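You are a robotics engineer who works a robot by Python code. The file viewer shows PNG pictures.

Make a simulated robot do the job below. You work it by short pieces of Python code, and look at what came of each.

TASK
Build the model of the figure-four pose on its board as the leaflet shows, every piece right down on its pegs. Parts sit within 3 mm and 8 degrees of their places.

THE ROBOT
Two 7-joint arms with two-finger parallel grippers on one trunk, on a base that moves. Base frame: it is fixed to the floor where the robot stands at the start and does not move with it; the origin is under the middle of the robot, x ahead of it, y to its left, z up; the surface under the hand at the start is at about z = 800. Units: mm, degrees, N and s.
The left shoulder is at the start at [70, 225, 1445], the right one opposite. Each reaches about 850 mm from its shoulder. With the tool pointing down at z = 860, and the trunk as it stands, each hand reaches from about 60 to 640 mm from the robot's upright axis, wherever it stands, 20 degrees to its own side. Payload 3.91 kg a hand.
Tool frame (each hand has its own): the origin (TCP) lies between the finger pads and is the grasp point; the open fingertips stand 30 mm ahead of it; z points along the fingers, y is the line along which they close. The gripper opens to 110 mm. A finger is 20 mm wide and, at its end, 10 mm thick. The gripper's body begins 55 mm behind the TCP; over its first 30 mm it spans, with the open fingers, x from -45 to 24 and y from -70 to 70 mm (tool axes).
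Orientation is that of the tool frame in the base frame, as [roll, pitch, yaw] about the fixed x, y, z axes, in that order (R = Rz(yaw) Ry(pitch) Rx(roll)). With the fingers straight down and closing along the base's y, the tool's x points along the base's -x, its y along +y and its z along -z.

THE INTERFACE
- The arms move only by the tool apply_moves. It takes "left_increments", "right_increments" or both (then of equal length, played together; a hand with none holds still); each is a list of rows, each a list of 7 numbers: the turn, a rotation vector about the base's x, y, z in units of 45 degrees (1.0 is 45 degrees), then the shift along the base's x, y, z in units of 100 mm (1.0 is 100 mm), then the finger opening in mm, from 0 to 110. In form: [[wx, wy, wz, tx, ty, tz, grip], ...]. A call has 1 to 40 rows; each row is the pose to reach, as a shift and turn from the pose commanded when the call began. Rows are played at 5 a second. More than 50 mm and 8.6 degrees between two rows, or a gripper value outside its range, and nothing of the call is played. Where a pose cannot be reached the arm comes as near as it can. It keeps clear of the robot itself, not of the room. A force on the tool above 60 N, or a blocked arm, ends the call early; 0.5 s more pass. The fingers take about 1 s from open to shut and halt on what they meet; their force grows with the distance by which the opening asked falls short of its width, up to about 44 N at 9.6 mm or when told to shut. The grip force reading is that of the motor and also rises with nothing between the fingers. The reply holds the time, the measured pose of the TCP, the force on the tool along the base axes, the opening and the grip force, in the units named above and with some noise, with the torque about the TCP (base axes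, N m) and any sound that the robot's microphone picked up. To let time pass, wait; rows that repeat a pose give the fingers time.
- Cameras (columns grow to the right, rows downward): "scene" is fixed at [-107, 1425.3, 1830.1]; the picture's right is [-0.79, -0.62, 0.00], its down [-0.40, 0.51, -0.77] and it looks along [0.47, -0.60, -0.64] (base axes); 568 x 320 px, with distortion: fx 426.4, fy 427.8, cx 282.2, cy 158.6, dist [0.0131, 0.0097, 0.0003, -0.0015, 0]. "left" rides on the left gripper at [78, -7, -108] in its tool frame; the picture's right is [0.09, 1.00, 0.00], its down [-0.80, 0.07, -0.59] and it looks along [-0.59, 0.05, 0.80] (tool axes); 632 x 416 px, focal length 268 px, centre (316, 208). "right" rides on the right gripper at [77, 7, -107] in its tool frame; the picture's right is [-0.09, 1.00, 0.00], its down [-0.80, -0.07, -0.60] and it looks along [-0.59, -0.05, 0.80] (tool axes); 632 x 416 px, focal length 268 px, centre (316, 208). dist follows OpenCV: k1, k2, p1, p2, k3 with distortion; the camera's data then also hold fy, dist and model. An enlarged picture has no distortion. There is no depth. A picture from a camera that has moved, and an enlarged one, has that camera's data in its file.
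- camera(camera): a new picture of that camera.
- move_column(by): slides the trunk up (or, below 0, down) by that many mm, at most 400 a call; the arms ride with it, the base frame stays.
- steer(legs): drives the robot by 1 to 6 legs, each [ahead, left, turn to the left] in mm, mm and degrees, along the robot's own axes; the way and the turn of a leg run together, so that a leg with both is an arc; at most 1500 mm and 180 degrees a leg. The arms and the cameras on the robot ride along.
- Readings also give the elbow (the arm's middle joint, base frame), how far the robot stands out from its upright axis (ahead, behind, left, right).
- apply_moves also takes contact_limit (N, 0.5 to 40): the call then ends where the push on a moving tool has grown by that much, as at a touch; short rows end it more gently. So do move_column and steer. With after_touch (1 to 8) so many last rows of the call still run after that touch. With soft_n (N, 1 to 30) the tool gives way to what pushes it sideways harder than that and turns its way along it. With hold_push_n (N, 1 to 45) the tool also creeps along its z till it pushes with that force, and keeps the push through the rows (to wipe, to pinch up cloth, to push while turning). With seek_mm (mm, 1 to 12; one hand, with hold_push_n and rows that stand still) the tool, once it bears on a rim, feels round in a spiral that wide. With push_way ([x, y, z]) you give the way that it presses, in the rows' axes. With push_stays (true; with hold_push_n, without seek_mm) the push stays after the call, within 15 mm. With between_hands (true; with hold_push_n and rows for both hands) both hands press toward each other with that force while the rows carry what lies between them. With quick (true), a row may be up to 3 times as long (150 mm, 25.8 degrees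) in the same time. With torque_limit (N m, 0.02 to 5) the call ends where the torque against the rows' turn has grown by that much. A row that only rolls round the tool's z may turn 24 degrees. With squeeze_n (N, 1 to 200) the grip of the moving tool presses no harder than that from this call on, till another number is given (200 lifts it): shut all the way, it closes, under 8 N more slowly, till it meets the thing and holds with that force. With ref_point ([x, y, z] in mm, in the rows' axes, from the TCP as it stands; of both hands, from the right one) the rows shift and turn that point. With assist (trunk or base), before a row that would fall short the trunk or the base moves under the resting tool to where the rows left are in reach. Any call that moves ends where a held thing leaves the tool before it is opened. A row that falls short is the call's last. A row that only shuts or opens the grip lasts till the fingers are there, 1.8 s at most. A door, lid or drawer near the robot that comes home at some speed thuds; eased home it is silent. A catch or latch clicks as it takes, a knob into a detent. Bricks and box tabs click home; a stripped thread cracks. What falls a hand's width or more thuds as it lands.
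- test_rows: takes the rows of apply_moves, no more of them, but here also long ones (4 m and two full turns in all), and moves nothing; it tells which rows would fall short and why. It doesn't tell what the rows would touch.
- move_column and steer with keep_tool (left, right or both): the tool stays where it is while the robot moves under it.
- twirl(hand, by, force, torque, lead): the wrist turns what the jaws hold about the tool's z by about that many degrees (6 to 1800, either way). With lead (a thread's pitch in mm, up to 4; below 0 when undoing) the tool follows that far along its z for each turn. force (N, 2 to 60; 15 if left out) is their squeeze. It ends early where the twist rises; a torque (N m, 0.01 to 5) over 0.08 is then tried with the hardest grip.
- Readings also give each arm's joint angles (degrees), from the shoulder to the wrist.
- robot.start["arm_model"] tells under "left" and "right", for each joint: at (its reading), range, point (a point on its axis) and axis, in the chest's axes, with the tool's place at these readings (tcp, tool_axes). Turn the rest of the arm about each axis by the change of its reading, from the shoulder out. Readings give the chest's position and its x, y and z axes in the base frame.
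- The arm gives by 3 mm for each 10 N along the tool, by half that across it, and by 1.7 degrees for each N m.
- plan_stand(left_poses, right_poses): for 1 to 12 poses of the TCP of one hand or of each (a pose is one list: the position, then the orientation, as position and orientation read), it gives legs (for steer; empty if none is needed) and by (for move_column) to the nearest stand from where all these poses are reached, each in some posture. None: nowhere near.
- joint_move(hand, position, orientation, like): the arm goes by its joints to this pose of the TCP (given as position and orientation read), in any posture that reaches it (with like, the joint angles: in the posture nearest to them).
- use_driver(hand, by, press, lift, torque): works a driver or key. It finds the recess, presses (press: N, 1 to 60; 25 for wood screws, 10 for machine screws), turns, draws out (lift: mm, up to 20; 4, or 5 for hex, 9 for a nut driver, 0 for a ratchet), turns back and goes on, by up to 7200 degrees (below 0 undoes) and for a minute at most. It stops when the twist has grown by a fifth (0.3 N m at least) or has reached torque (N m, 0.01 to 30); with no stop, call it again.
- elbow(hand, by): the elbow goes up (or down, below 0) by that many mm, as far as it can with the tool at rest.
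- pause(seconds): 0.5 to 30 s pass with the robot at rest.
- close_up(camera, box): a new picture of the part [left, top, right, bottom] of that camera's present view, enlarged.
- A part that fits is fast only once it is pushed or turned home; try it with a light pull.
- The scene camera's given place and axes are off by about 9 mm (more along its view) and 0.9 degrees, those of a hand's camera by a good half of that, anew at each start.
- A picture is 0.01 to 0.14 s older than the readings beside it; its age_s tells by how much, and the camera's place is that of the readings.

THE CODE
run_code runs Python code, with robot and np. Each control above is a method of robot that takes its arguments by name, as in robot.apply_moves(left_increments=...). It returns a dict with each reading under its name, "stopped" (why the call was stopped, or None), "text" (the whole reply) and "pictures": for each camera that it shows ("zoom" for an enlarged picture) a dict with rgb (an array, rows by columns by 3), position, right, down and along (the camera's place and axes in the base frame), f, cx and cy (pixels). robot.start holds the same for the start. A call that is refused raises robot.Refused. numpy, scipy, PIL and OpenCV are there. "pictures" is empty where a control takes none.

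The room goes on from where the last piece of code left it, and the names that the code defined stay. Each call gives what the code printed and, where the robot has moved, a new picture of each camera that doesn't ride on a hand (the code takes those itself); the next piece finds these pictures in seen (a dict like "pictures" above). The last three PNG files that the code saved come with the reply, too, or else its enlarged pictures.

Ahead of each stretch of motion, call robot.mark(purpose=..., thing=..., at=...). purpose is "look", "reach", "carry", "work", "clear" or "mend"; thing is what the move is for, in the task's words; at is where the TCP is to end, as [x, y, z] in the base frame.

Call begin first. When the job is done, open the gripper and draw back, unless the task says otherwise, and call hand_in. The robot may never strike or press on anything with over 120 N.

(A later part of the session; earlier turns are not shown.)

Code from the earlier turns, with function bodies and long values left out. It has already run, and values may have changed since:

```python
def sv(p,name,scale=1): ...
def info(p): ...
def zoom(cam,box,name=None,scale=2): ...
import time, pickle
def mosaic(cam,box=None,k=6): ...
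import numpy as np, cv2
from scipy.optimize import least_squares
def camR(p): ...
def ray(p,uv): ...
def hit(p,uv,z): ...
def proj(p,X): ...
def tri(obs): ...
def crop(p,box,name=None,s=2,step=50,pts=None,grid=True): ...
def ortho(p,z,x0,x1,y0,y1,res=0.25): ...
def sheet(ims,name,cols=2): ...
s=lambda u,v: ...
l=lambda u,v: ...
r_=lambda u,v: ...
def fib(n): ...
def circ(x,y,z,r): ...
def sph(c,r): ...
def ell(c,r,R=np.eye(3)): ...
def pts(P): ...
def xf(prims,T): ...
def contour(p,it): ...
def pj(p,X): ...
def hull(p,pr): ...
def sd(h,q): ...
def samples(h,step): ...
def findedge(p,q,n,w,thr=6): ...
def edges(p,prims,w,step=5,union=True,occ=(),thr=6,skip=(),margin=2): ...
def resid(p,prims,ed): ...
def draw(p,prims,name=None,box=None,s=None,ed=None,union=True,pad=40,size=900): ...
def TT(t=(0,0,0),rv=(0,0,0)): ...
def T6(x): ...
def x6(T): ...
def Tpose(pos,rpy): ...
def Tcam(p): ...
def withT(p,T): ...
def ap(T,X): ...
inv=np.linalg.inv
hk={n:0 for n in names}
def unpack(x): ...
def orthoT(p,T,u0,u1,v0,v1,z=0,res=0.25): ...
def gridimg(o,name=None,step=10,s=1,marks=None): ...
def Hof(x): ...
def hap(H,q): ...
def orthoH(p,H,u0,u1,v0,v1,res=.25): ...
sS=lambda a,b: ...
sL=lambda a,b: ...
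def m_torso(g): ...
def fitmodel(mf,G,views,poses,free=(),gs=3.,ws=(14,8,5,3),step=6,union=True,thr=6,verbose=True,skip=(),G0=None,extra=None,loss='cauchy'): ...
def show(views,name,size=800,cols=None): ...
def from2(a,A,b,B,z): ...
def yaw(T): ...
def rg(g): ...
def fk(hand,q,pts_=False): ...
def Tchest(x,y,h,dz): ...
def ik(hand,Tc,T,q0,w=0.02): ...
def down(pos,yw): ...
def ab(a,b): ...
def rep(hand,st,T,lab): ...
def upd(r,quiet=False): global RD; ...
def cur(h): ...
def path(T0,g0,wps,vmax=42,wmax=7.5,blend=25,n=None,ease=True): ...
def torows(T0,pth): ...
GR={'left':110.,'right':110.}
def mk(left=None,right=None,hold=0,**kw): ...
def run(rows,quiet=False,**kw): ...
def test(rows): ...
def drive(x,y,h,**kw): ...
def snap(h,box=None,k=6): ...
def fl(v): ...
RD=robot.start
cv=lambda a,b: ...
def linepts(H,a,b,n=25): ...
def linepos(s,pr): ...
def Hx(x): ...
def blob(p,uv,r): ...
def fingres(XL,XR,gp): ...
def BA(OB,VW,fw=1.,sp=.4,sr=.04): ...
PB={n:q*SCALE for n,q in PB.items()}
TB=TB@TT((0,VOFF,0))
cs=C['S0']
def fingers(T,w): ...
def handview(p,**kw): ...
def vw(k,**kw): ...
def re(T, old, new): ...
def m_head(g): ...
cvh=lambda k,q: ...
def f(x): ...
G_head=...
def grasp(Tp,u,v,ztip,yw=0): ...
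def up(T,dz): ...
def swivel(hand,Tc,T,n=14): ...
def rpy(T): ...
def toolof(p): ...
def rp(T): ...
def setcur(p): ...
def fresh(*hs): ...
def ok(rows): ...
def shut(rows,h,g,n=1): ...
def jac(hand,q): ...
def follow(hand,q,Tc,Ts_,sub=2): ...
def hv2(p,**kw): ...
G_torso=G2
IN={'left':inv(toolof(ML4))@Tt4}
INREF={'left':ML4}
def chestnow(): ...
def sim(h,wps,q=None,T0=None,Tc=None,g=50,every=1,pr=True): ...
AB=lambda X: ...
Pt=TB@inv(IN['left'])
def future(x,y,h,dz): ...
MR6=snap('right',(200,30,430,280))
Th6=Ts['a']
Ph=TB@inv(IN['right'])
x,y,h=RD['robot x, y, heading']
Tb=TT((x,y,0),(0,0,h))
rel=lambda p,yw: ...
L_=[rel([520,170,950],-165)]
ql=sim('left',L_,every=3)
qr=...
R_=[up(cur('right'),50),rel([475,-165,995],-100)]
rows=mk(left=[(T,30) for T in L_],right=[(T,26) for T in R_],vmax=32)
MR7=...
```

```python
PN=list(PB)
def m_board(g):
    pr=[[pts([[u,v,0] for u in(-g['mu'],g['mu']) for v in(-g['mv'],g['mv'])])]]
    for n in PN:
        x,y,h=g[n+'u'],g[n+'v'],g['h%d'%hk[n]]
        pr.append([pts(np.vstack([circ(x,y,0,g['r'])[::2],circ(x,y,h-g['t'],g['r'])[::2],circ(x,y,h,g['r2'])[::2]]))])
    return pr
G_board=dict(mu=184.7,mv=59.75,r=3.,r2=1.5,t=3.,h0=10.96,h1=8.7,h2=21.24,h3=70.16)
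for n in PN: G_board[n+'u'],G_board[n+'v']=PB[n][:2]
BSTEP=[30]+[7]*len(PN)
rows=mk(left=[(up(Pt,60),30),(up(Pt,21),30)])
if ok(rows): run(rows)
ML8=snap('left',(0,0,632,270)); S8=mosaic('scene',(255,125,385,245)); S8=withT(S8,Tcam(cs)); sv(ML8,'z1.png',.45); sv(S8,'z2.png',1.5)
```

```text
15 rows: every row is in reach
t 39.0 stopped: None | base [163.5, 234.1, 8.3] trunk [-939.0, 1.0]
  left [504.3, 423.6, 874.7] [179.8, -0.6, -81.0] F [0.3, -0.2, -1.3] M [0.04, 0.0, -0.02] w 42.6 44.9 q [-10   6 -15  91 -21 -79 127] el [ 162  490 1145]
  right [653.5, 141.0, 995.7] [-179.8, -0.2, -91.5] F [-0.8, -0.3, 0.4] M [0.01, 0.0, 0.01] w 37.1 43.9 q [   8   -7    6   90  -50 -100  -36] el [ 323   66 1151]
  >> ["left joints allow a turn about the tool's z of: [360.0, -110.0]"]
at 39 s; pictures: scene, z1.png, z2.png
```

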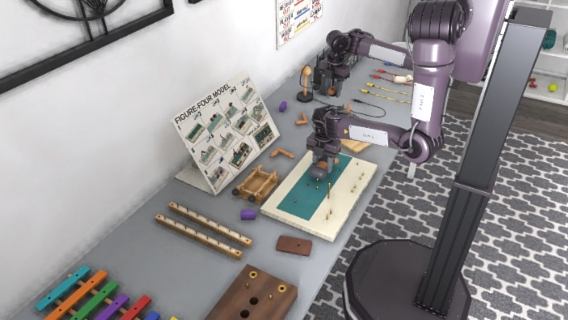

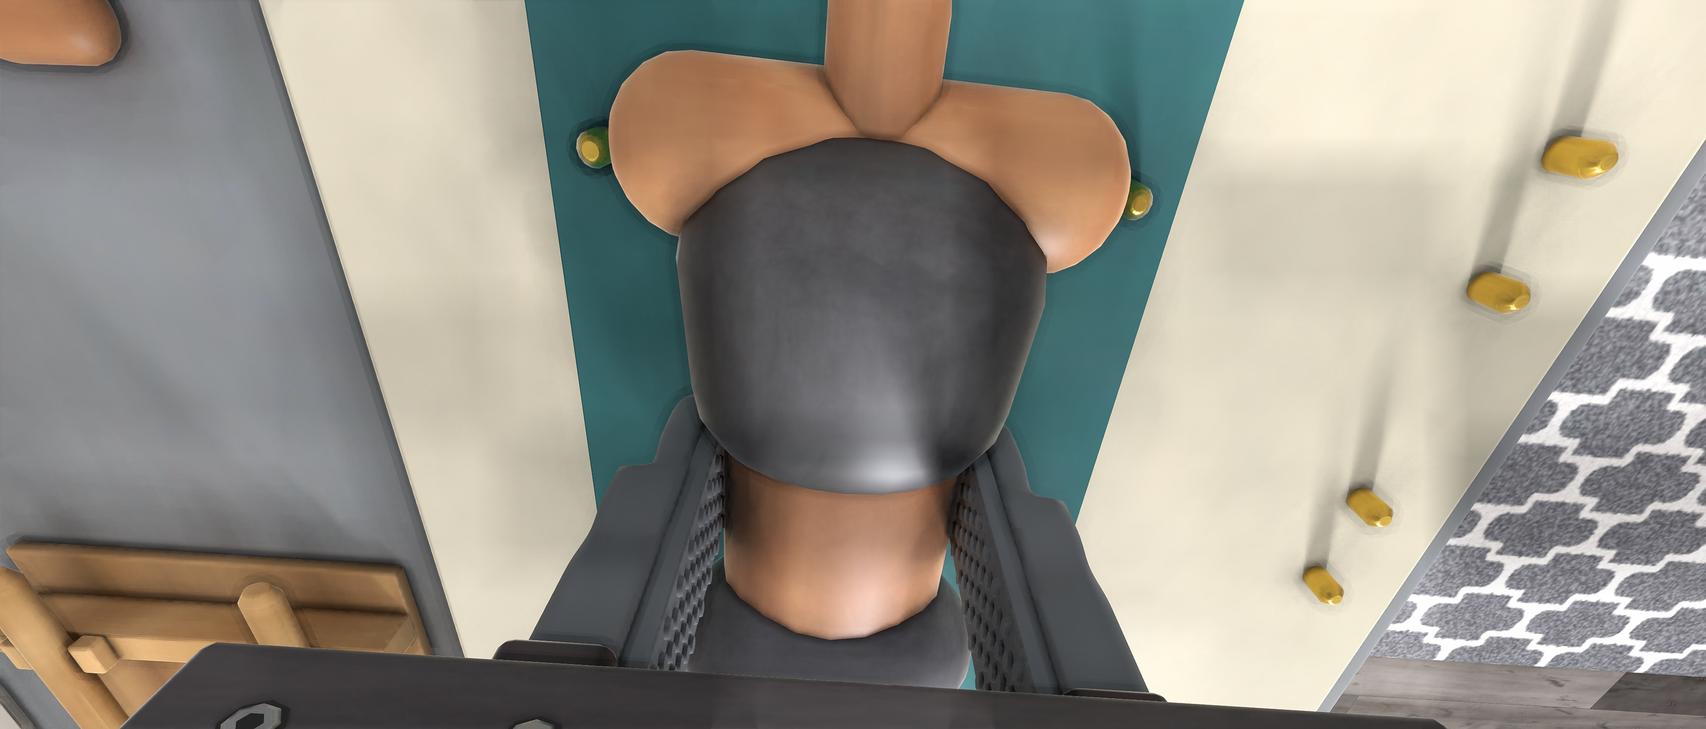

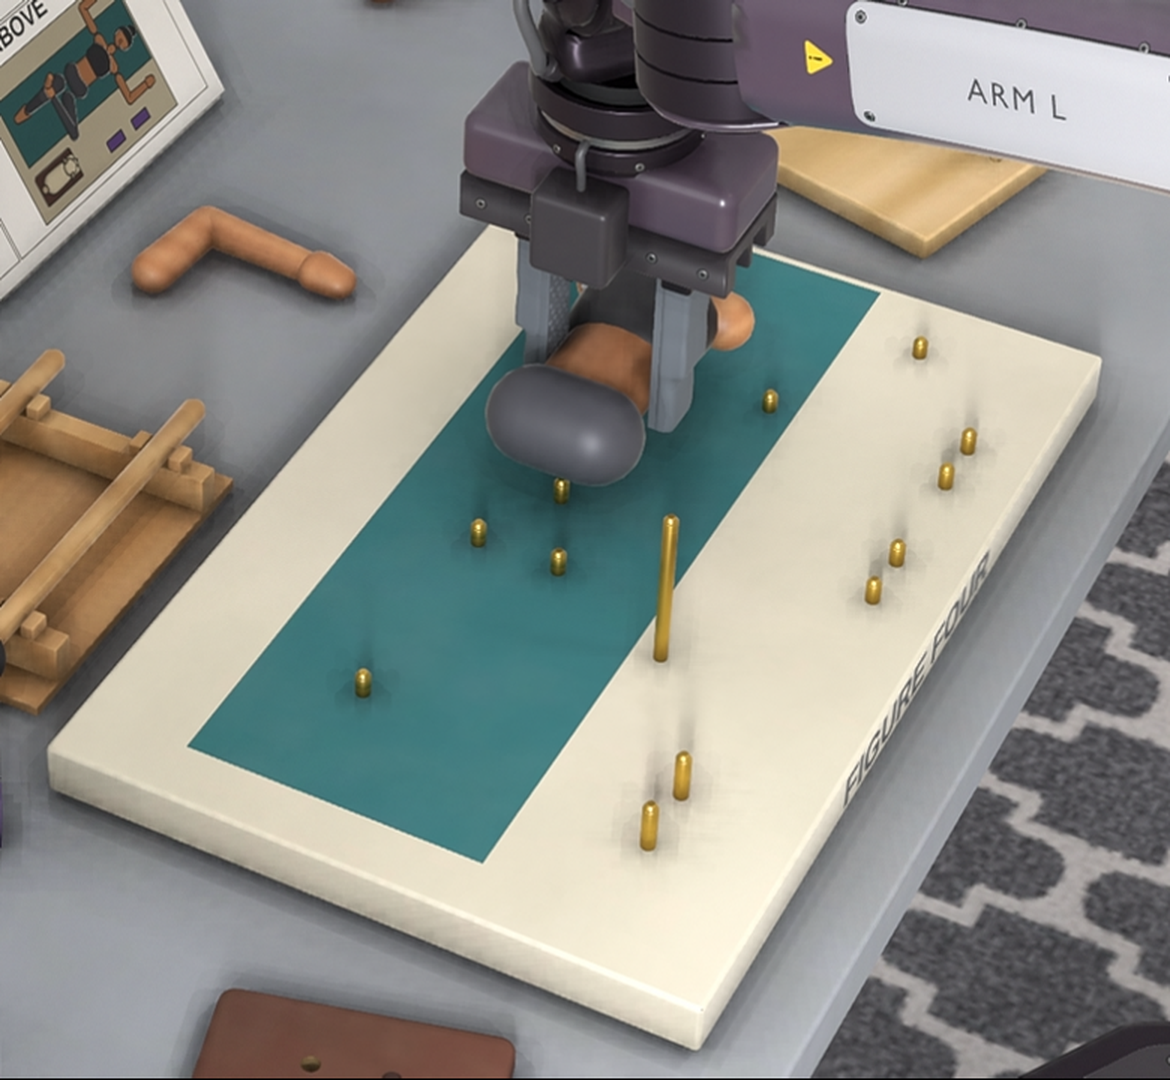

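```python
open('brd.py','w').write('''
def pegblobs(p):
    hsv=cv2.cvtColor(p['rgb'],cv2.COLOR_RGB2HSV); m=((hsv[...,0]>=18)&(hsv[...,0]<=55)&(hsv[...,1]>120)&(hsv[...,2]>25)).astype(np.uint8)
    m=cv2.morphologyEx(m,cv2.MORPH_CLOSE,np.ones((7,7),np.uint8)); n,lab,st,cen=cv2.connectedComponentsWithStats(m)
    return [(cen[i],st[i,4]) for i in range(1,n) if st[i,4]>60]
def boardinit(v,T0,hide=()):
    p=v['p']; bl=pegblobs(p); ho=[hull(p,pr) for pr in v.get('occ',())]; H,W=p['rgb'].shape[:2]; pr=xf(m_board(G_board),T0); M=[]
    for k,n in enumerate(PN):
        if n in hide: continue
        h=hull(p,pr[k+1]); c=h[0].mean(0); area=cv2.contourArea(h[0].astype(np.float32))
        if not(10<c[0]<W-10 and 10<c[1]<H-10) or any(sd(g,c[None])[0]<0 for g in ho): continue
        Xc=ap(T0,[G_board[n+'u'],G_board[n+'v'],G_board['h%d'%hk[n]]*.45]); dist=np.linalg.norm(Xc-p['position'])
        cand=[(np.linalg.norm(b-pj(p,Xc)),b) for b,a in bl if .6*area<a<1.4*area]
        if cand:
            d,b=min(cand,key=lambda a:a[0])
            if d<9*p['f']/dist*1.3: M.append((Xc,b))
    if not M: return T0
    X=np.array([m[0] for m in M]); U=np.array([m[1] for m in M]); c=X.mean(0)
    D=lambda x:TT(c)@T6(x)@TT(-c)
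    s=least_squares(lambda x:np.r_[(pj(p,ap(D(x),X))-U).ravel()/3,x/[4,4,3,.15,.15,.4]],np.zeros(6),jac='3-point',loss='soft_l1'); print('  init pegs',len(M),s.x)
    return D(s.x)@T0
def boardfit(p,T0,occ=(),hide=(),ws=(16,6,3),sig=(5,5,5,.5,.5,1)):
    v=handview(p,pose='a',step=BSTEP,skip=[k+1 for k,n in enumerate(PN) if n in hide]); v['occ']=v['occ']+list(occ)
    T1=boardinit(v,T0,hide)
    _,Ts=fitmodel(m_board,G_board,[v],dict(a=dict(T=T1,sig=sig,c=ap(inv(T0),toolof(p)[:3,3])*[1,1,0])),ws=ws,union=False)
    return Ts['a'],v
''')
exec(open('brd.py').read())
Tt8=toolof(ML8)@IN['left']
V=[handview(ML8,pose='a',step=16,w=2)]
_,Ts=fitmodel(m_torso,G_torso,V,dict(a=dict(T=Tt8,sig=[1,1,1,.5,.3,1],c=(93,0,12))),ws=(4,3)); print('in-hand change',rp(inv(Tt8)@Ts['a'])); Tt8=Ts['a']
TB8,v8=boardfit(ML8,TB,occ=xf(m_torso(G_torso),Tt8)); print(rp(TB8)); print('torso in board',rp(inv(TB8)@Tt8))
draw(v8['p'],v8['prims'],'z1.png',box=(0,0,3792,1620),s=.5,ed=v8['ed'],union=False)
# refine the peg model on four views
v7=handview(MR7,pose='c',step=BSTEP); v7['occ']+=xf(m_head(G_head),toolof(MR7)@IN['right']); TB7=boardinit(v7,TB)
v0=vw('ML0',pose='a',step=BSTEP); v8['pose']='b'; vs=dict(p=cs,pose='s',step=[20]+[4]*len(PN),sig=.6,w=.6)
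sg=[3,3,3,.3,.3,.5]; t=time.time()
Gb,Ts=fitmodel(m_board,G_board,[v0,vs,v8,v7],dict(a=dict(T=TB,sig=sg),s=dict(T=TB,sig=sg),b=dict(T=TB8,sig=sg),c=dict(T=TB7,sig=sg)),free=['r','r2','t','h0','h1','h2','h3','mv','mu'],gs=.5,ws=(5,3),union=False)
print({k:round(Gb[k],2) for k in['r','r2','t','h0','h1','h2','h3','mv','mu']},time.time()-t)
for k in'asbc': print(rp(Ts[k]))
print('torso in board',rp(inv(Ts['b'])@Tt8))
```

```text
n 170 med|r| 0.51 mean -0.05 >2px 0.05
  sd [0.01 0.01 0.04 0.09 0.14 0.02]
in-hand change [-0.01  0.02  0.19 -0.03  0.11 -0.04]
  init pegs 5 [-0.68  0.45  1.09 -0.08 -0.04  0.15]
  n 249 med|r| 0.35 mean -0.09 >2px 0.04
  sd [0.02 0.01 0.04 0.02 0.03 0.01]
[496.37 468.01 822.79   0.31  -0.25 -80.87]
torso in board [ 4.42  1.8  21.04 -0.25  0.56 -0.42]
  init pegs 4 [ 1.25  1.8  -1.39 -0.   -0.01  0.01]
  n 408 med|r| 0.23 mean -0.02 >2px 0.01
  n 327 med|r| 0.14 mean -0.07 >2px 0.00
  n 285 med|r| 0.30 mean -0.00 >2px 0.01
  n 87 med|r| 0.11 mean -0.04 >2px 0.00
  sd [0.02 0.02 0.07 0.04 0.03 0.01 0.42 0.16 0.39 0.04 0.03 0.01 0.02 0.02 0.08 0.04 0.03 0.01 0.36 0.29 0.5  0.1  0.14 0.07]
{'r': np.float64(2.89), 'r2': np.float64(1.62), 't': np.float64(2.28), 'h0': np.float64(10.75), 'h1': np.float64(8.86), 'h2': np.float64(20.82), 'h3': np.float64(69.53), 'mv': np.float64(59.81), 'mu': np.float64(185.07)} 11.554593563079834
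[497.61 467.3  821.57   0.13   0.08 -81.  ]
[496.29 469.32 823.12  -0.05   0.1  -81.  ]
[496.39 468.01 822.59   0.24  -0.28 -80.88]
[497.88 470.12 819.49   0.03  -0.09 -80.85]
torso in board [ 4.43  1.76 21.25 -0.19  0.58 -0.42]
at 39 s; pictures: z1.png
```

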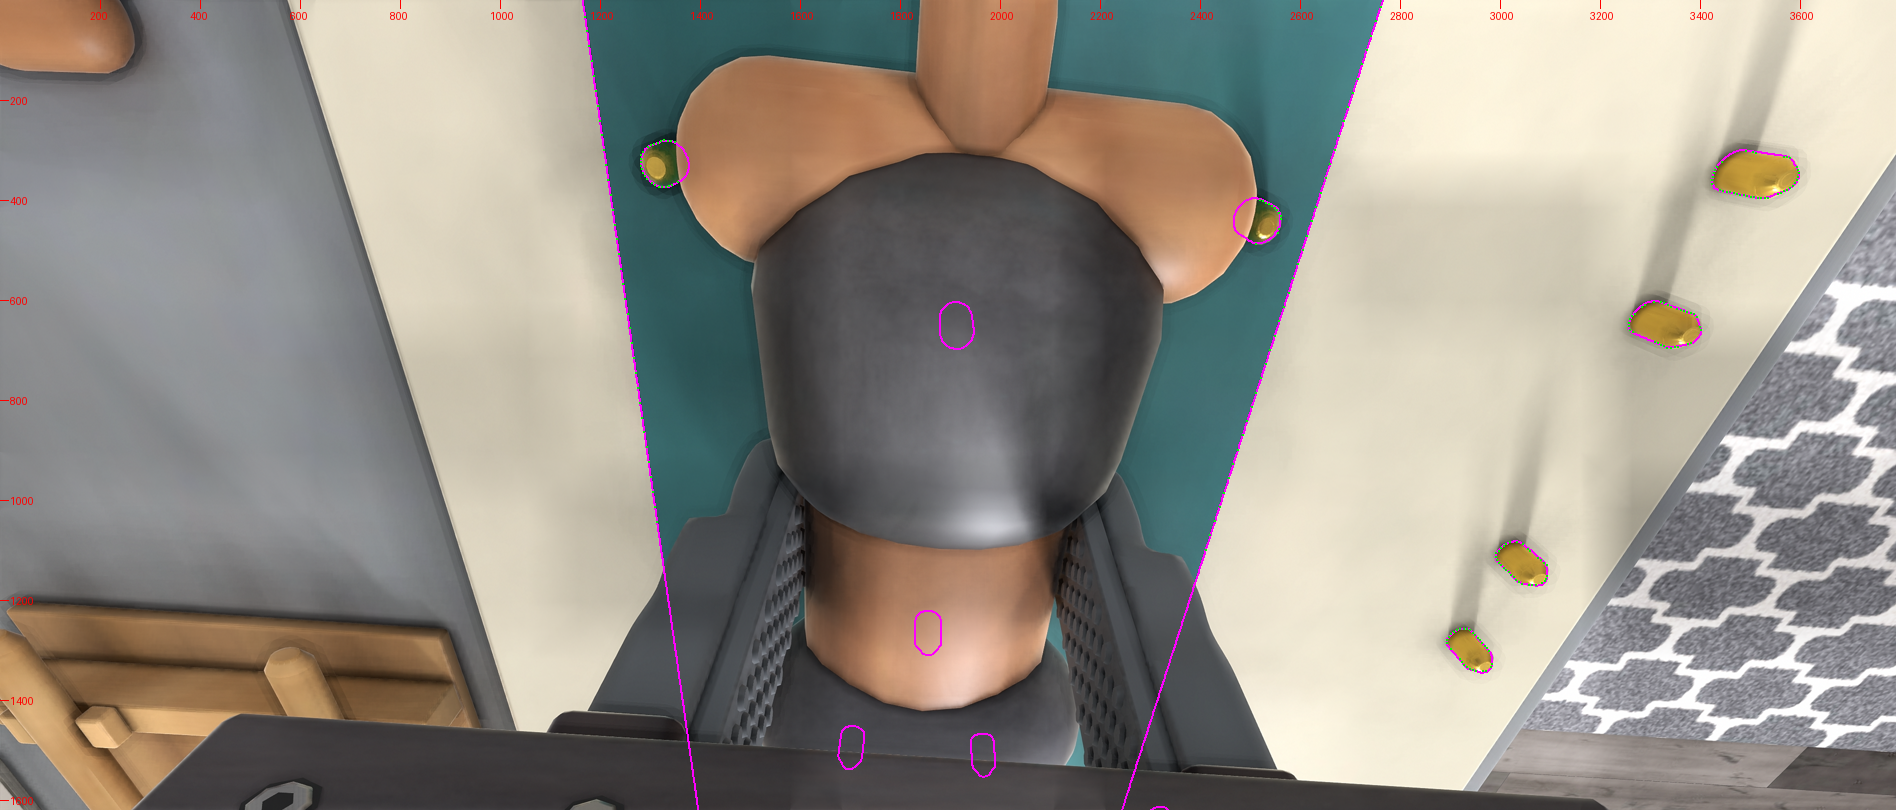

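```python
G_board=Gb; TBs=Ts['s']; TB8=Ts['b']
def scenesnap(box=(255,125,385,245)):
    return withT(mosaic('scene',box),Tcam(cs))
def gripocc(T,w): return fingers(T,w)+xf([[pts([[x,y,z] for x in(-60,30) for y in(-75,75) for z in(-54,-260)])]],T)
Rel=inv(TB8)@Tt8
toolS=TBs@inv(TB8)@toolof(ML8)
V=[handview(ML8,pose='a',step=16,w=2,pre=TB8,sig=2),dict(p=S8,pose='a',pre=TBs,step=3,sig=.5,w=.8,occ=gripocc(toolS,42.6))]
_,T_=fitmodel(m_torso,G_torso,V,dict(a=dict(T=Rel,sig=[1,1,1,1,1,1],c=(93,0,12))),ws=(4,3)); Rel=T_['a']; print(rp(Rel)); show(V,'z1.png',800)
print('holes',ap(Rel,[[2.9,0,0],[71.9,0,0]]))
```

```text
n 168 med|r| 0.69 mean 0.04 >2px 0.04
  n 61 med|r| 0.29 mean 0.29 >2px 0.00
  sd [0.01 0.02 0.06 0.15 0.06 0.03]
[ 4.53  1.78 20.38 -0.05  0.04 -0.42]
holes [[ 7.43  1.76 20.38]
 [76.43  1.26 20.33]]
at 39 s; pictures: z1.png
```

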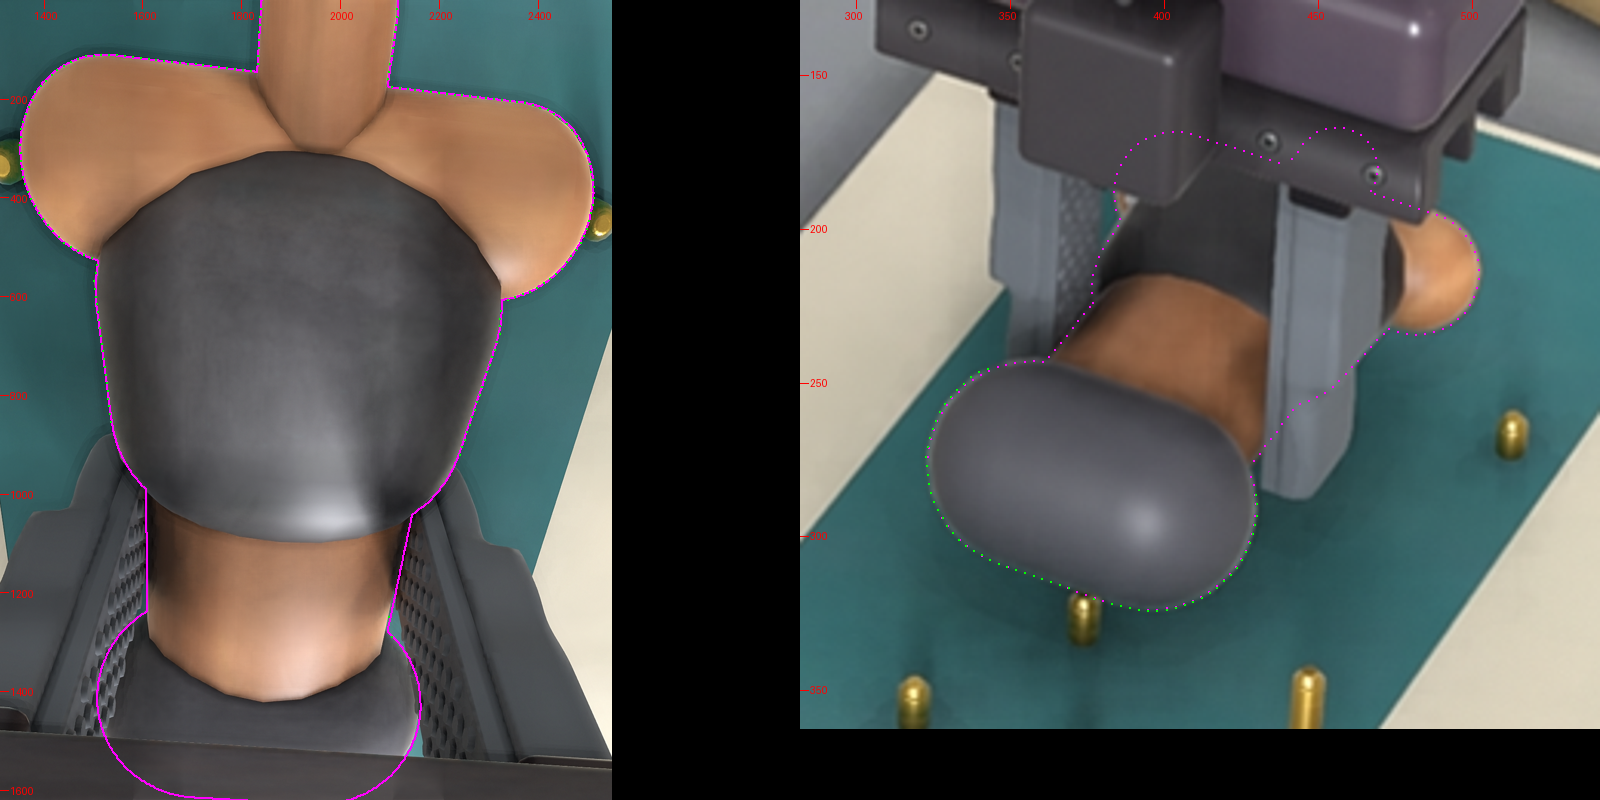

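```python
def aim(TBv,Rel,tool,z,du=0,dv=0): return TBv@TT((du,dv,z))@inv(Rel)@inv(TBv)@tool
IN['left']=inv(toolof(ML8))@TB8@Rel
fresh()
robot.mark(purpose='carry',thing='torso',at=fl(aim(TB8,Rel,cur('left'),0)[:3,3]))
rows=mk(left=[(aim(TB8,Rel,cur('left'),13),30)],n=3,hold=1)
if ok(rows): run(rows)
def check(h,mf,G,TBv,holes,hide=(),occ=(),box=(0,0,632,270),k=6,name='z1.png',infit=None):
    p=snap(h,box,k); tool=toolof(p); Tp=tool@IN[h]
    if infit:
        V=[handview(p,pose='a',step=14,w=2)]
        _,T_=fitmodel(mf,G,V,dict(a=dict(T=Tp,sig=infit[0],c=infit[1])),ws=(4,3)); print('in-hand change',rp(inv(Tp)@T_['a']))
    oc=xf(mf(G),Tp)
    for m_,g_ in occ: oc=oc+xf(m_(g_),TBv)
    T,v=boardfit(p,TBv,occ=oc,hide=hide); Rel=inv(T)@Tp
    print('part in board',rp(Rel),'\n hole offsets',[(ap(Rel,q)-q).round(2) for q in np.array(holes,float)])
    im=draw(v['p'],v['prims']+xf(mf(G),Tp),name,box=(0,0,*p['rgb'].shape[1::-1]),s=1500/p['rgb'].shape[1],ed=v['ed'],union=False)
    fresh(h); return p,T,Rel
HT=[[2.9,0,0],[71.9,0,0]]
ML9,TB9,Rel=check('left',m_torso,G_torso,TB8,HT)
```

```text
4 rows: every row is in reach
t 40.5 stopped: None | base [163.5, 234.1, 8.3] trunk [-939.0, 1.0]
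  left [502.2, 427.8, 868.1] [179.8, -0.6, -80.7] F [-0.2, -0.3, -0.9] M [0.02, 0.04, 0.0] w 42.6 44.3 q [-10   7 -14  90 -20 -77 126] el [ 162  491 1148]
  right [653.5, 141.0, 995.6] [-179.8, -0.2, -91.5] F [0.5, -0.3, -0.3] M [-0.02, 0.01, -0.03] w 37.1 43.8 q [   8   -7    6   90  -50 -100  -36] el [ 323   66 1151]
  >> ["left joints allow a turn about the tool's z of: [360.0, -110.0]"]
  init pegs 6 [-0.8   0.88  0.74 -0.   -0.07 -0.05]
  n 319 med|r| 0.33 mean 0.03 >2px 0.03
  sd [0.01 0.01 0.03 0.02 0.02 0.01]
part in board [ 0.02 -0.88 13.44 -0.11  0.1   0.1 ] 
 hole offsets [array([ 0.02, -0.88, 13.44]), array([ 0.02, -0.76, 13.32])]
at 41 s; pictures: scene, z1.png
```

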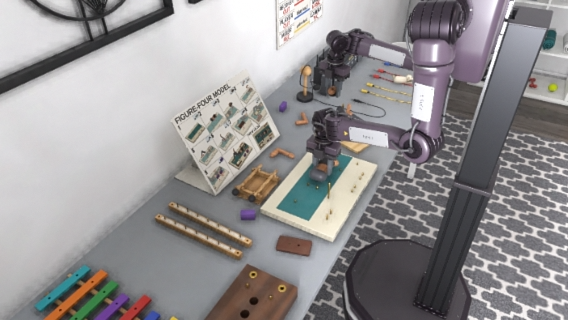

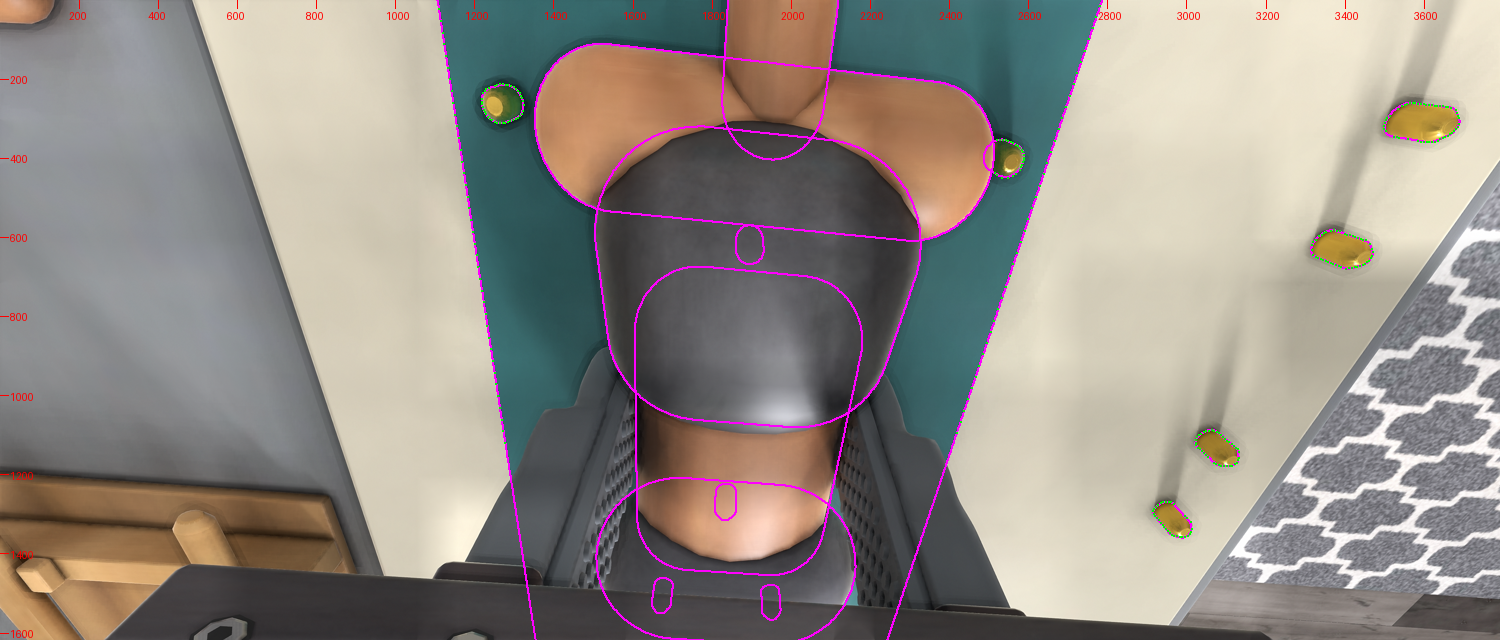

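```python
def insert(h,TBv,Rel,z1,z2=-4,step=2.2,limit=12,du=0,dv=0,**kw):
    T0=cur(h); zs=np.arange(z1,z2-.01,-step)
    pth=[(aim(TBv,Rel,T0,z,du,dv),GR[h]) for z in zs]
    rows={h+'_increments':torows(T0,pth)}
    return run(rows,contact_limit=limit,**kw)
robot.mark(purpose='work',thing='torso',at=fl(aim(TB9,Rel,cur('left'),0)[:3,3]))
insert('left',TB9,Rel,12)
ML10,TB10,Rel=check('left',m_torso,G_torso,TB9,HT,infit=([1,1,1,.5,.5,1],(93,0,12)))
```

```text
t 42.5 stopped: None | base [163.5, 234.1, 8.3] trunk [-939.0, 1.0]
  left [502.7, 428.5, 853.8] [179.8, -0.8, -80.6] F [-1.3, -1.0, 5.2] M [0.1, 0.0, 0.02] w 42.6 43.9 q [ -9   7 -15  86 -20 -75 126] el [ 168  494 1148]
  right [653.5, 141.0, 995.4] [-179.8, -0.2, -91.5] F [0.9, 0.3, -1.6] M [0.01, 0.0, -0.04] w 37.1 43.7 q [   8   -7    6   90  -50 -100  -36] el [ 321   68 1151]
  >> ["left joints allow a turn about the tool's z of: [360.0, -100.0]"]
  n 195 med|r| 0.53 mean -0.03 >2px 0.05
  sd [0.01 0.01 0.03 0.08 0.12 0.02]
in-hand change [-0.19 -0.01  0.88 -0.19  1.07 -0.04]
  init pegs 4 [ 1.6  -0.7  -0.72 -0.02 -0.   -0.04]
  n 322 med|r| 0.37 mean 0.12 >2px 0.06
  sd [0.01 0.01 0.03 0.02 0.02 0.01]
part in board [-0.51  0.06 -0.76 -0.01 -0.11  0.16] 
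 hole offsets [array([-0.51,  0.07, -0.76]), array([-0.51,  0.26, -0.63])]
at 42 s; pictures: scene, z1.png
```

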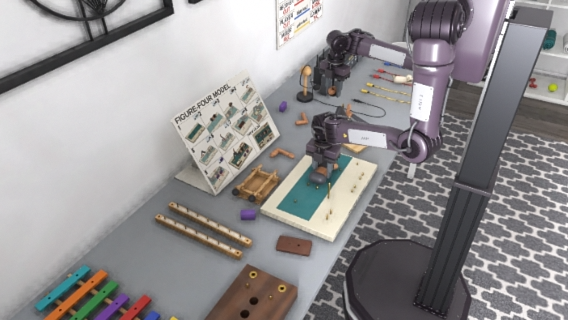

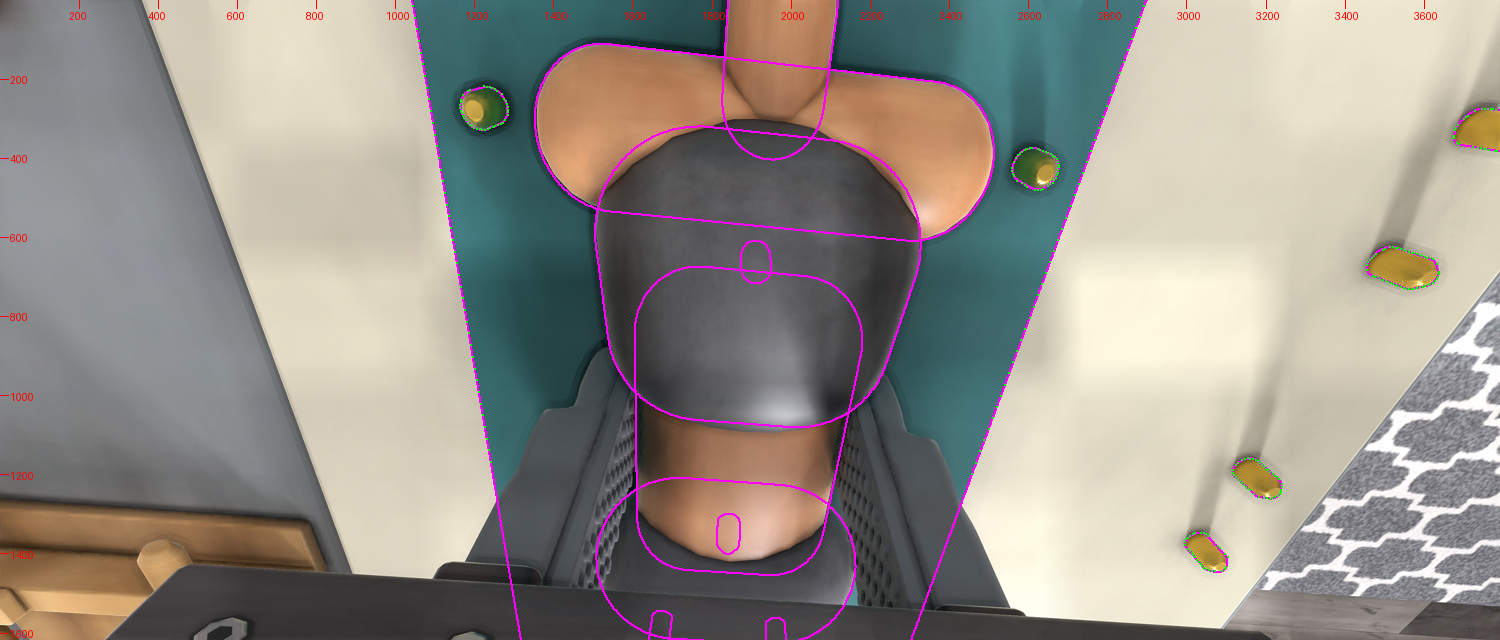

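```python
run({'left_increments':[[0,0,0,0,0,-.02,30],[0,0,0,0,0,-.035,30],[0,0,0,0,0,-.035,30]]})
ML11,TB11,Rel=check('left',m_torso,G_torso,TB10,HT,infit=([1,1,1,.5,.5,1],(93,0,12)))
```

```text
t 43.1 stopped: None | base [163.5, 234.1, 8.3] trunk [-939.0, 1.0]
  left [502.8, 428.5, 853.8] [179.8, -0.8, -80.6] F [-3.4, -2.6, 13.1] M [0.24, 0.19, 0.1] w 42.6 44.3 q [ -9   7 -15  86 -20 -75 126] el [ 167  493 1149]
  right [653.3, 140.6, 995.4] [-179.8, -0.2, -91.5] F [0.0, 0.1, -0.3] M [0.03, -0.02, -0.01] w 37.1 44.2 q [   8   -7    6   89  -50 -100  -36] el [ 322   63 1154]
  >> ["left joints allow a turn about the tool's z of: [360.0, -100.0]"]
  n 196 med|r| 0.53 mean -0.04 >2px 0.05
  sd [0.01 0.01 0.03 0.08 0.12 0.02]
in-hand change [-0.2  -0.    0.89 -0.19  1.1  -0.05]
  init pegs 4 [-0.02 -0.06 -0.02 -0.02  0.    0.03]
  n 331 med|r| 0.40 mean 0.19 >2px 0.06
  sd [0.01 0.01 0.03 0.02 0.02 0.01]
part in board [-0.52  0.1  -0.8  -0.04 -0.09  0.16] 
 hole offsets [array([-0.52,  0.1 , -0.8 ]), array([-0.52,  0.29, -0.68])]
at 43 s; pictures: scene, z1.png
```

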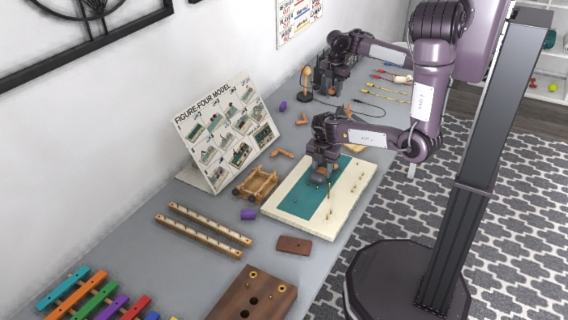

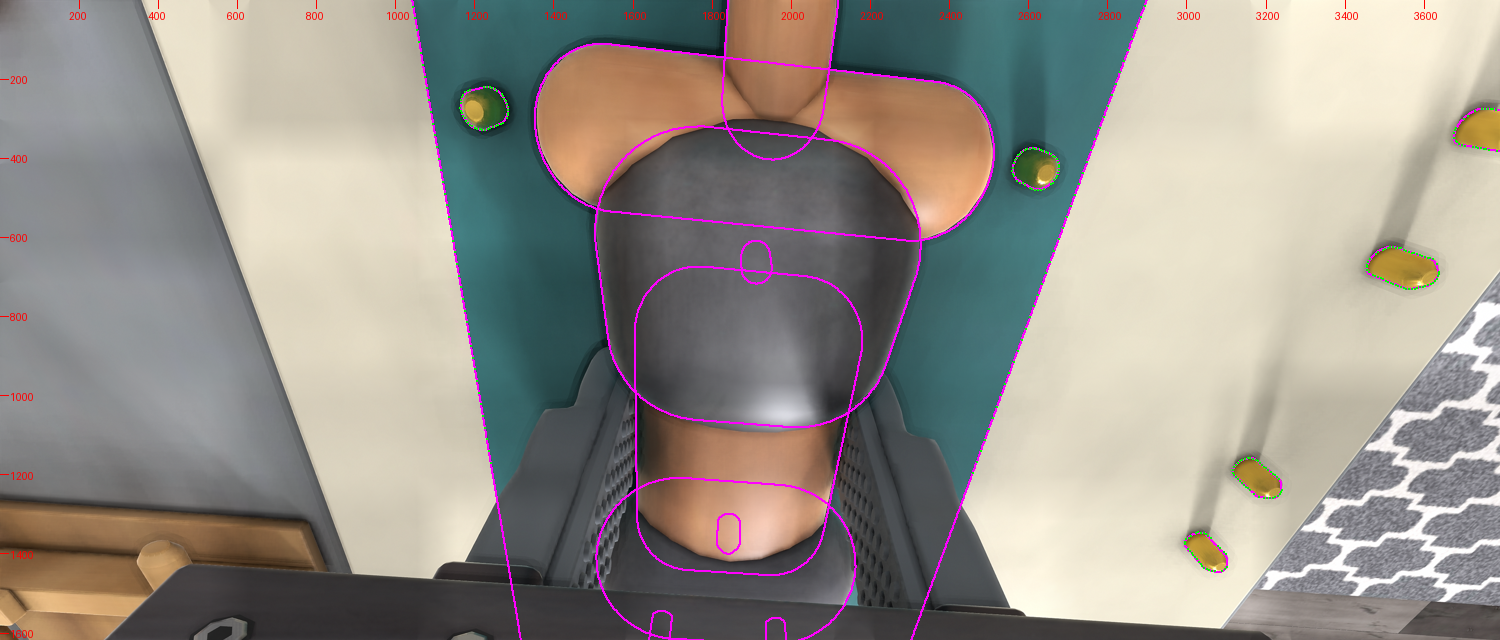

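```python
PLACED=[(m_torso,G_torso)]
fresh()
def release(h,g,unload=5,n=1):
    return run({h+'_increments':[[0,0,0,0,0,unload/100,GR[h]]]+[[0,0,0,0,0,unload/100,float(g)]]*n},quiet=True)
Ph=TB7@inv(IN['right'])
L_=[(up(cur('left'),45),62),(down([600,560,935],-140),55)]
R_=[(down([590,245,992],-88),26),(up(Ph,75),26),(up(Ph,22),26)]
rows=mk(left=L_,right=R_); 
for r in rows['left_increments']: r[6]=min(62,max(r[6],55)) if r[6]>55 else 62.
for r in rows['left_increments']: r[6]=62.
for a,b in zip(rows['left_increments'],rows['right_increments']): print((cur('left')[:3,3]+np.array(a[3:6])*100).round(),(cur('right')[:3,3]+np.array(b[3:6])*100).round())
ok(rows); sim('right',R_,every=4)
```

```text
[504. 428. 862.] [651. 145. 996.]
[504. 429. 882.] [642. 159. 995.]
[509. 435. 901.] [628. 182. 994.]
[519. 449. 906.] [614. 206. 993.]
[530. 464. 909.] [599. 231. 992.]
[540. 478. 913.] [583. 252. 985.]
[551. 493. 917.] [567. 271. 971.]
[561. 507. 921.] [551. 290. 956.]
[572. 521. 925.] [535. 308. 942.]
[582. 536. 929.] [524. 321. 922.]
[592. 549. 932.] [522. 324. 898.]
[598. 557. 934.] [522. 324. 882.]
[600. 560. 935.] [522. 324. 876.]
13 rows: every row is in reach
    1 [   8   -7    4   90  -49 -100  -35] el [ 318   62 1153]
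    5 [  4  -7 -17  90 -47 -98 -21] el [ 295   67 1150]
    9 [ 11   1 -43  73 -38 -78 -11] el [ 333   39 1153]
    10 [ 12   1 -44  72 -37 -76 -11] el [ 336   39 1154]
at 43 s; pictures: scene
```

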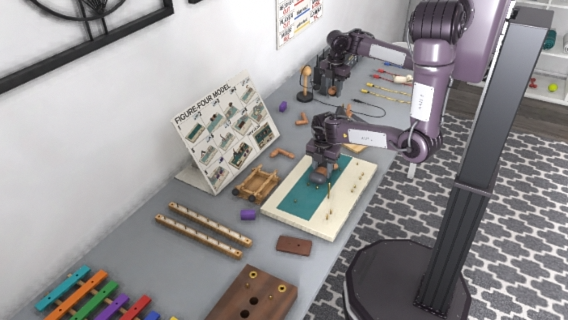

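```python
robot.mark(purpose='clear',thing='torso',at=[600,560,935])
release('left',62)
robot.mark(purpose='carry',thing='head',at=fl(Ph[:3,3]))
run(rows)
HH=[[137.9,0,0],[155.9,0,0]]
MR12,TB12,Rel=check('right',m_head,G_head,TB7,HH,hide=('t1','t2'),occ=PLACED,infit=([1,1,1,1,1,1],(147,0,15)),box=(0,0,632,290))
```

```text
t 47.2 stopped: None | base [163.5, 234.1, 8.3] trunk [-939.0, 1.0]
  left [598.3, 561.2, 933.7] [-179.9, -0.4, -139.8] F [-0.5, 1.4, 0.2] M [0.02, -0.02, 0.01] w 61.7 0.1 q [ 11   6  10  76 -59 -86  79] el [ 269  511 1154]
  right [520.0, 324.4, 875.6] [-179.1, 0.1, -81.1] F [0.2, -0.6, -0.9] M [0.03, 0.03, 0.03] w 37.1 44.8 q [ 11   2 -45  72 -35 -75 -12] el [ 333   36 1152]
  >> ["left joints allow a turn about the tool's z of: [310.0, -210.0]", "right joints allow a turn about the tool's z of: [130.0, -260.0]"]
  n 99 med|r| 0.65 mean -0.01 >2px 0.14
  sd [0.07 0.04 0.09 0.28 0.45 0.15]
in-hand change [ 0.08  0.72 -0.24  0.26 -0.23 -0.23]
  init pegs 4 [-1.36 -0.    1.49 -0.    0.02 -0.06]
  n 170 med|r| 0.22 mean 0.06 >2px 0.01
  sd [0.03 0.03 0.04 0.05 0.09 0.01]
part in board [ 0.48  1.41 19.72 -0.18  0.28  0.04] 
 hole offsets [array([ 0.48,  1.5 , 19.04]), array([ 0.48,  1.52, 18.95])]
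at 47 s; pictures: scene, z1.png
```

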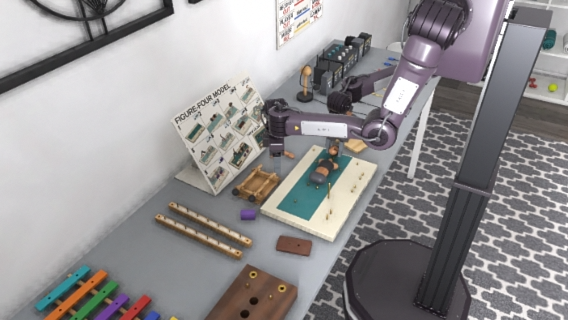

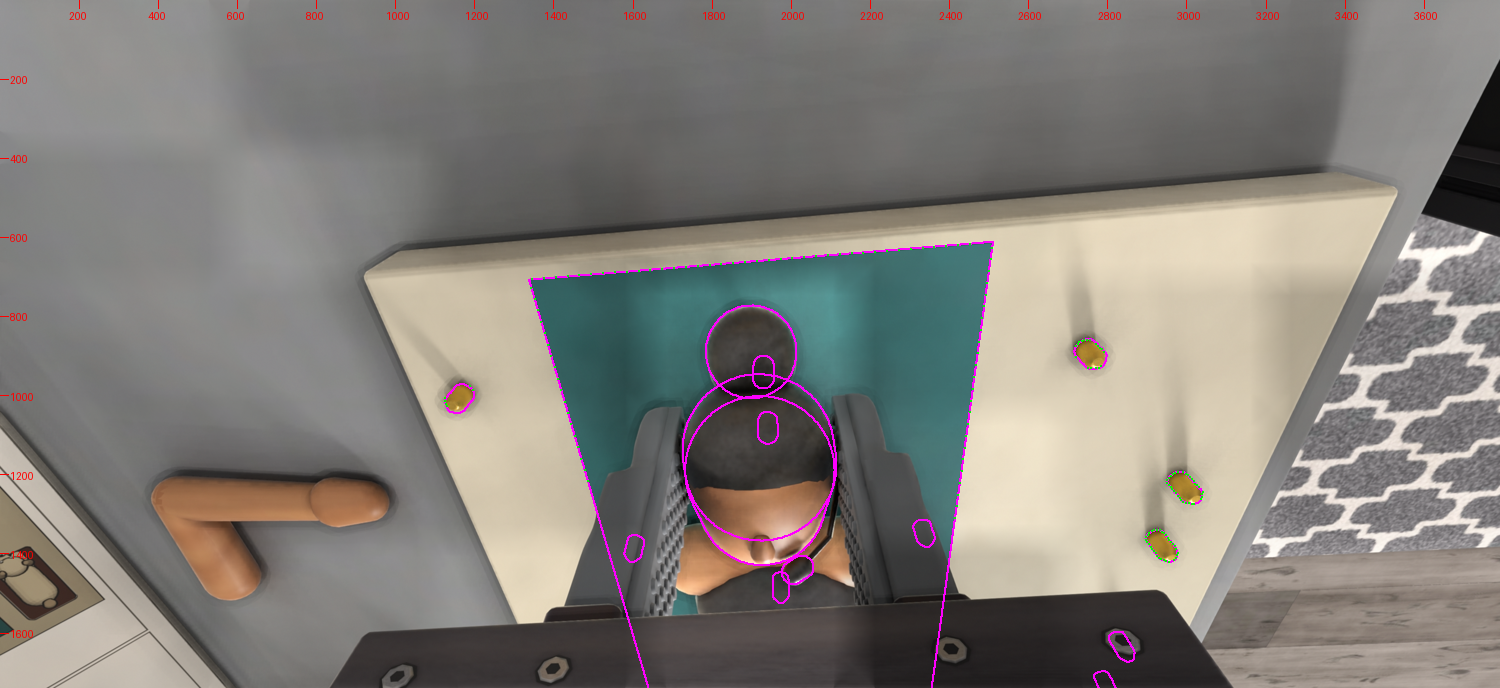

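```python
def both(h,p,TBv,Rel,mf,G,c,sig=(1,1,1,1,1,1),box=None,occ=(),name='z2.png',skipS=(),skipH=(),thr=6):
    cpx=pj(dict(cs),ap(TBs@Rel,c))/6+[60,40]
    Sx=scenesnap(box or (cpx[0]-47,cpx[1]-27,cpx[0]+47,cpx[1]+26)); toolS=TBs@inv(TBv)@toolof(p)
    oc=gripocc(toolS,p['w'])
    for m_,g_ in occ: oc=oc+xf(m_(g_),TBs)
    V=[handview(p,pose='a',step=10,w=1.5,pre=TBv,sig=1.5,skip=skipH,thr=thr),dict(p=Sx,pose='a',pre=TBs,step=3,sig=.5,w=.8,occ=oc,skip=skipS,thr=thr)]
    _,T_=fitmodel(mf,G,V,dict(a=dict(T=Rel,sig=sig,c=c)),ws=(4,3)); R2=T_['a']; print('joint',rp(R2),'centre moved',ap(R2,c)-ap(Rel,c)); show(V,name,800); return R2
R2=both('right',MR12,TB12,Rel,m_head,G_head,(147,0,15))
```

```text
n 134 med|r| 0.67 mean 0.10 >2px 0.14
  n 16 med|r| 0.20 mean 0.06 >2px 0.00
  sd [0.06 0.04 0.07 0.31 0.46 0.17]
joint [ 0.35  1.47 20.66 -0.29  0.56  0.02] centre moved [-0.06  0.05  0.24]
at 47 s; pictures: z2.png
```

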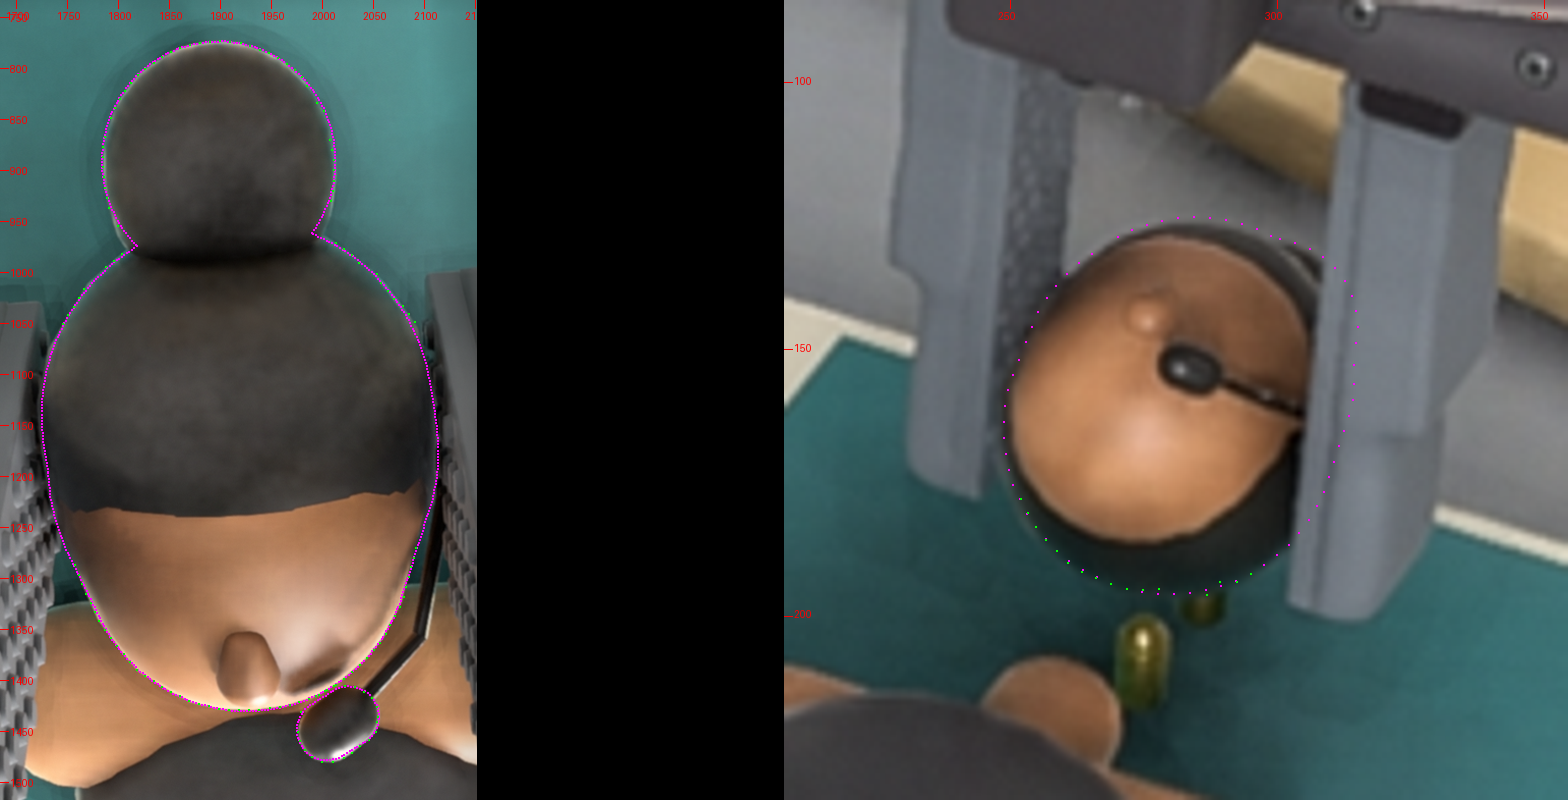

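```python
robot.mark(purpose='work',thing='head',at=fl(aim(TB12,Rel,cur('right'),0)[:3,3]))
insert('right',TB12,Rel,17.5,z2=-5,limit=12)
MR13,TB13,Rel=check('right',m_head,G_head,TB12,HH,hide=('t1','t2'),occ=PLACED,infit=([1,1,1,1,1,1],(147,0,15)),box=(60,80,600,270))
```

```text
t 49.7 stopped: None | base [163.5, 234.1, 8.3] trunk [-939.0, 1.0]
  left [598.3, 561.8, 933.3] [-179.8, -0.4, -139.9] F [-0.1, 0.7, 0.0] M [0.01, -0.02, 0.02] w 61.7 0.0 q [ 11   6  10  75 -59 -85  79] el [ 269  511 1154]
  right [520.3, 324.0, 854.7] [-179.2, -0.4, -80.8] F [-3.7, -3.0, 6.3] M [-0.02, 0.16, 0.06] w 37.1 43.4 q [ 13   2 -48  67 -32 -72 -13] el [ 345   40 1152]
  >> ["right joints allow a turn about the tool's z of: [110.0, -260.0]"]
  n 104 med|r| 0.70 mean 0.07 >2px 0.18
  sd [0.07 0.04 0.09 0.28 0.47 0.15]
in-hand change [ 0.06  1.14  0.28  0.67 -0.05 -0.35]
  init pegs 3 [ 0.96  1.78 -0.97  0.02  0.06 -0.01]
  n 151 med|r| 0.28 mean 0.07 >2px 0.03
  sd [0.02 0.02 0.03 0.04 0.08 0.01]
part in board [ 0.05 -0.26 -2.47 -0.23 -0.31  0.25] 
 hole offsets [array([ 0.05,  0.34, -1.73]), array([ 0.05,  0.41, -1.63])]
at 50 s; pictures: scene, z1.png
```

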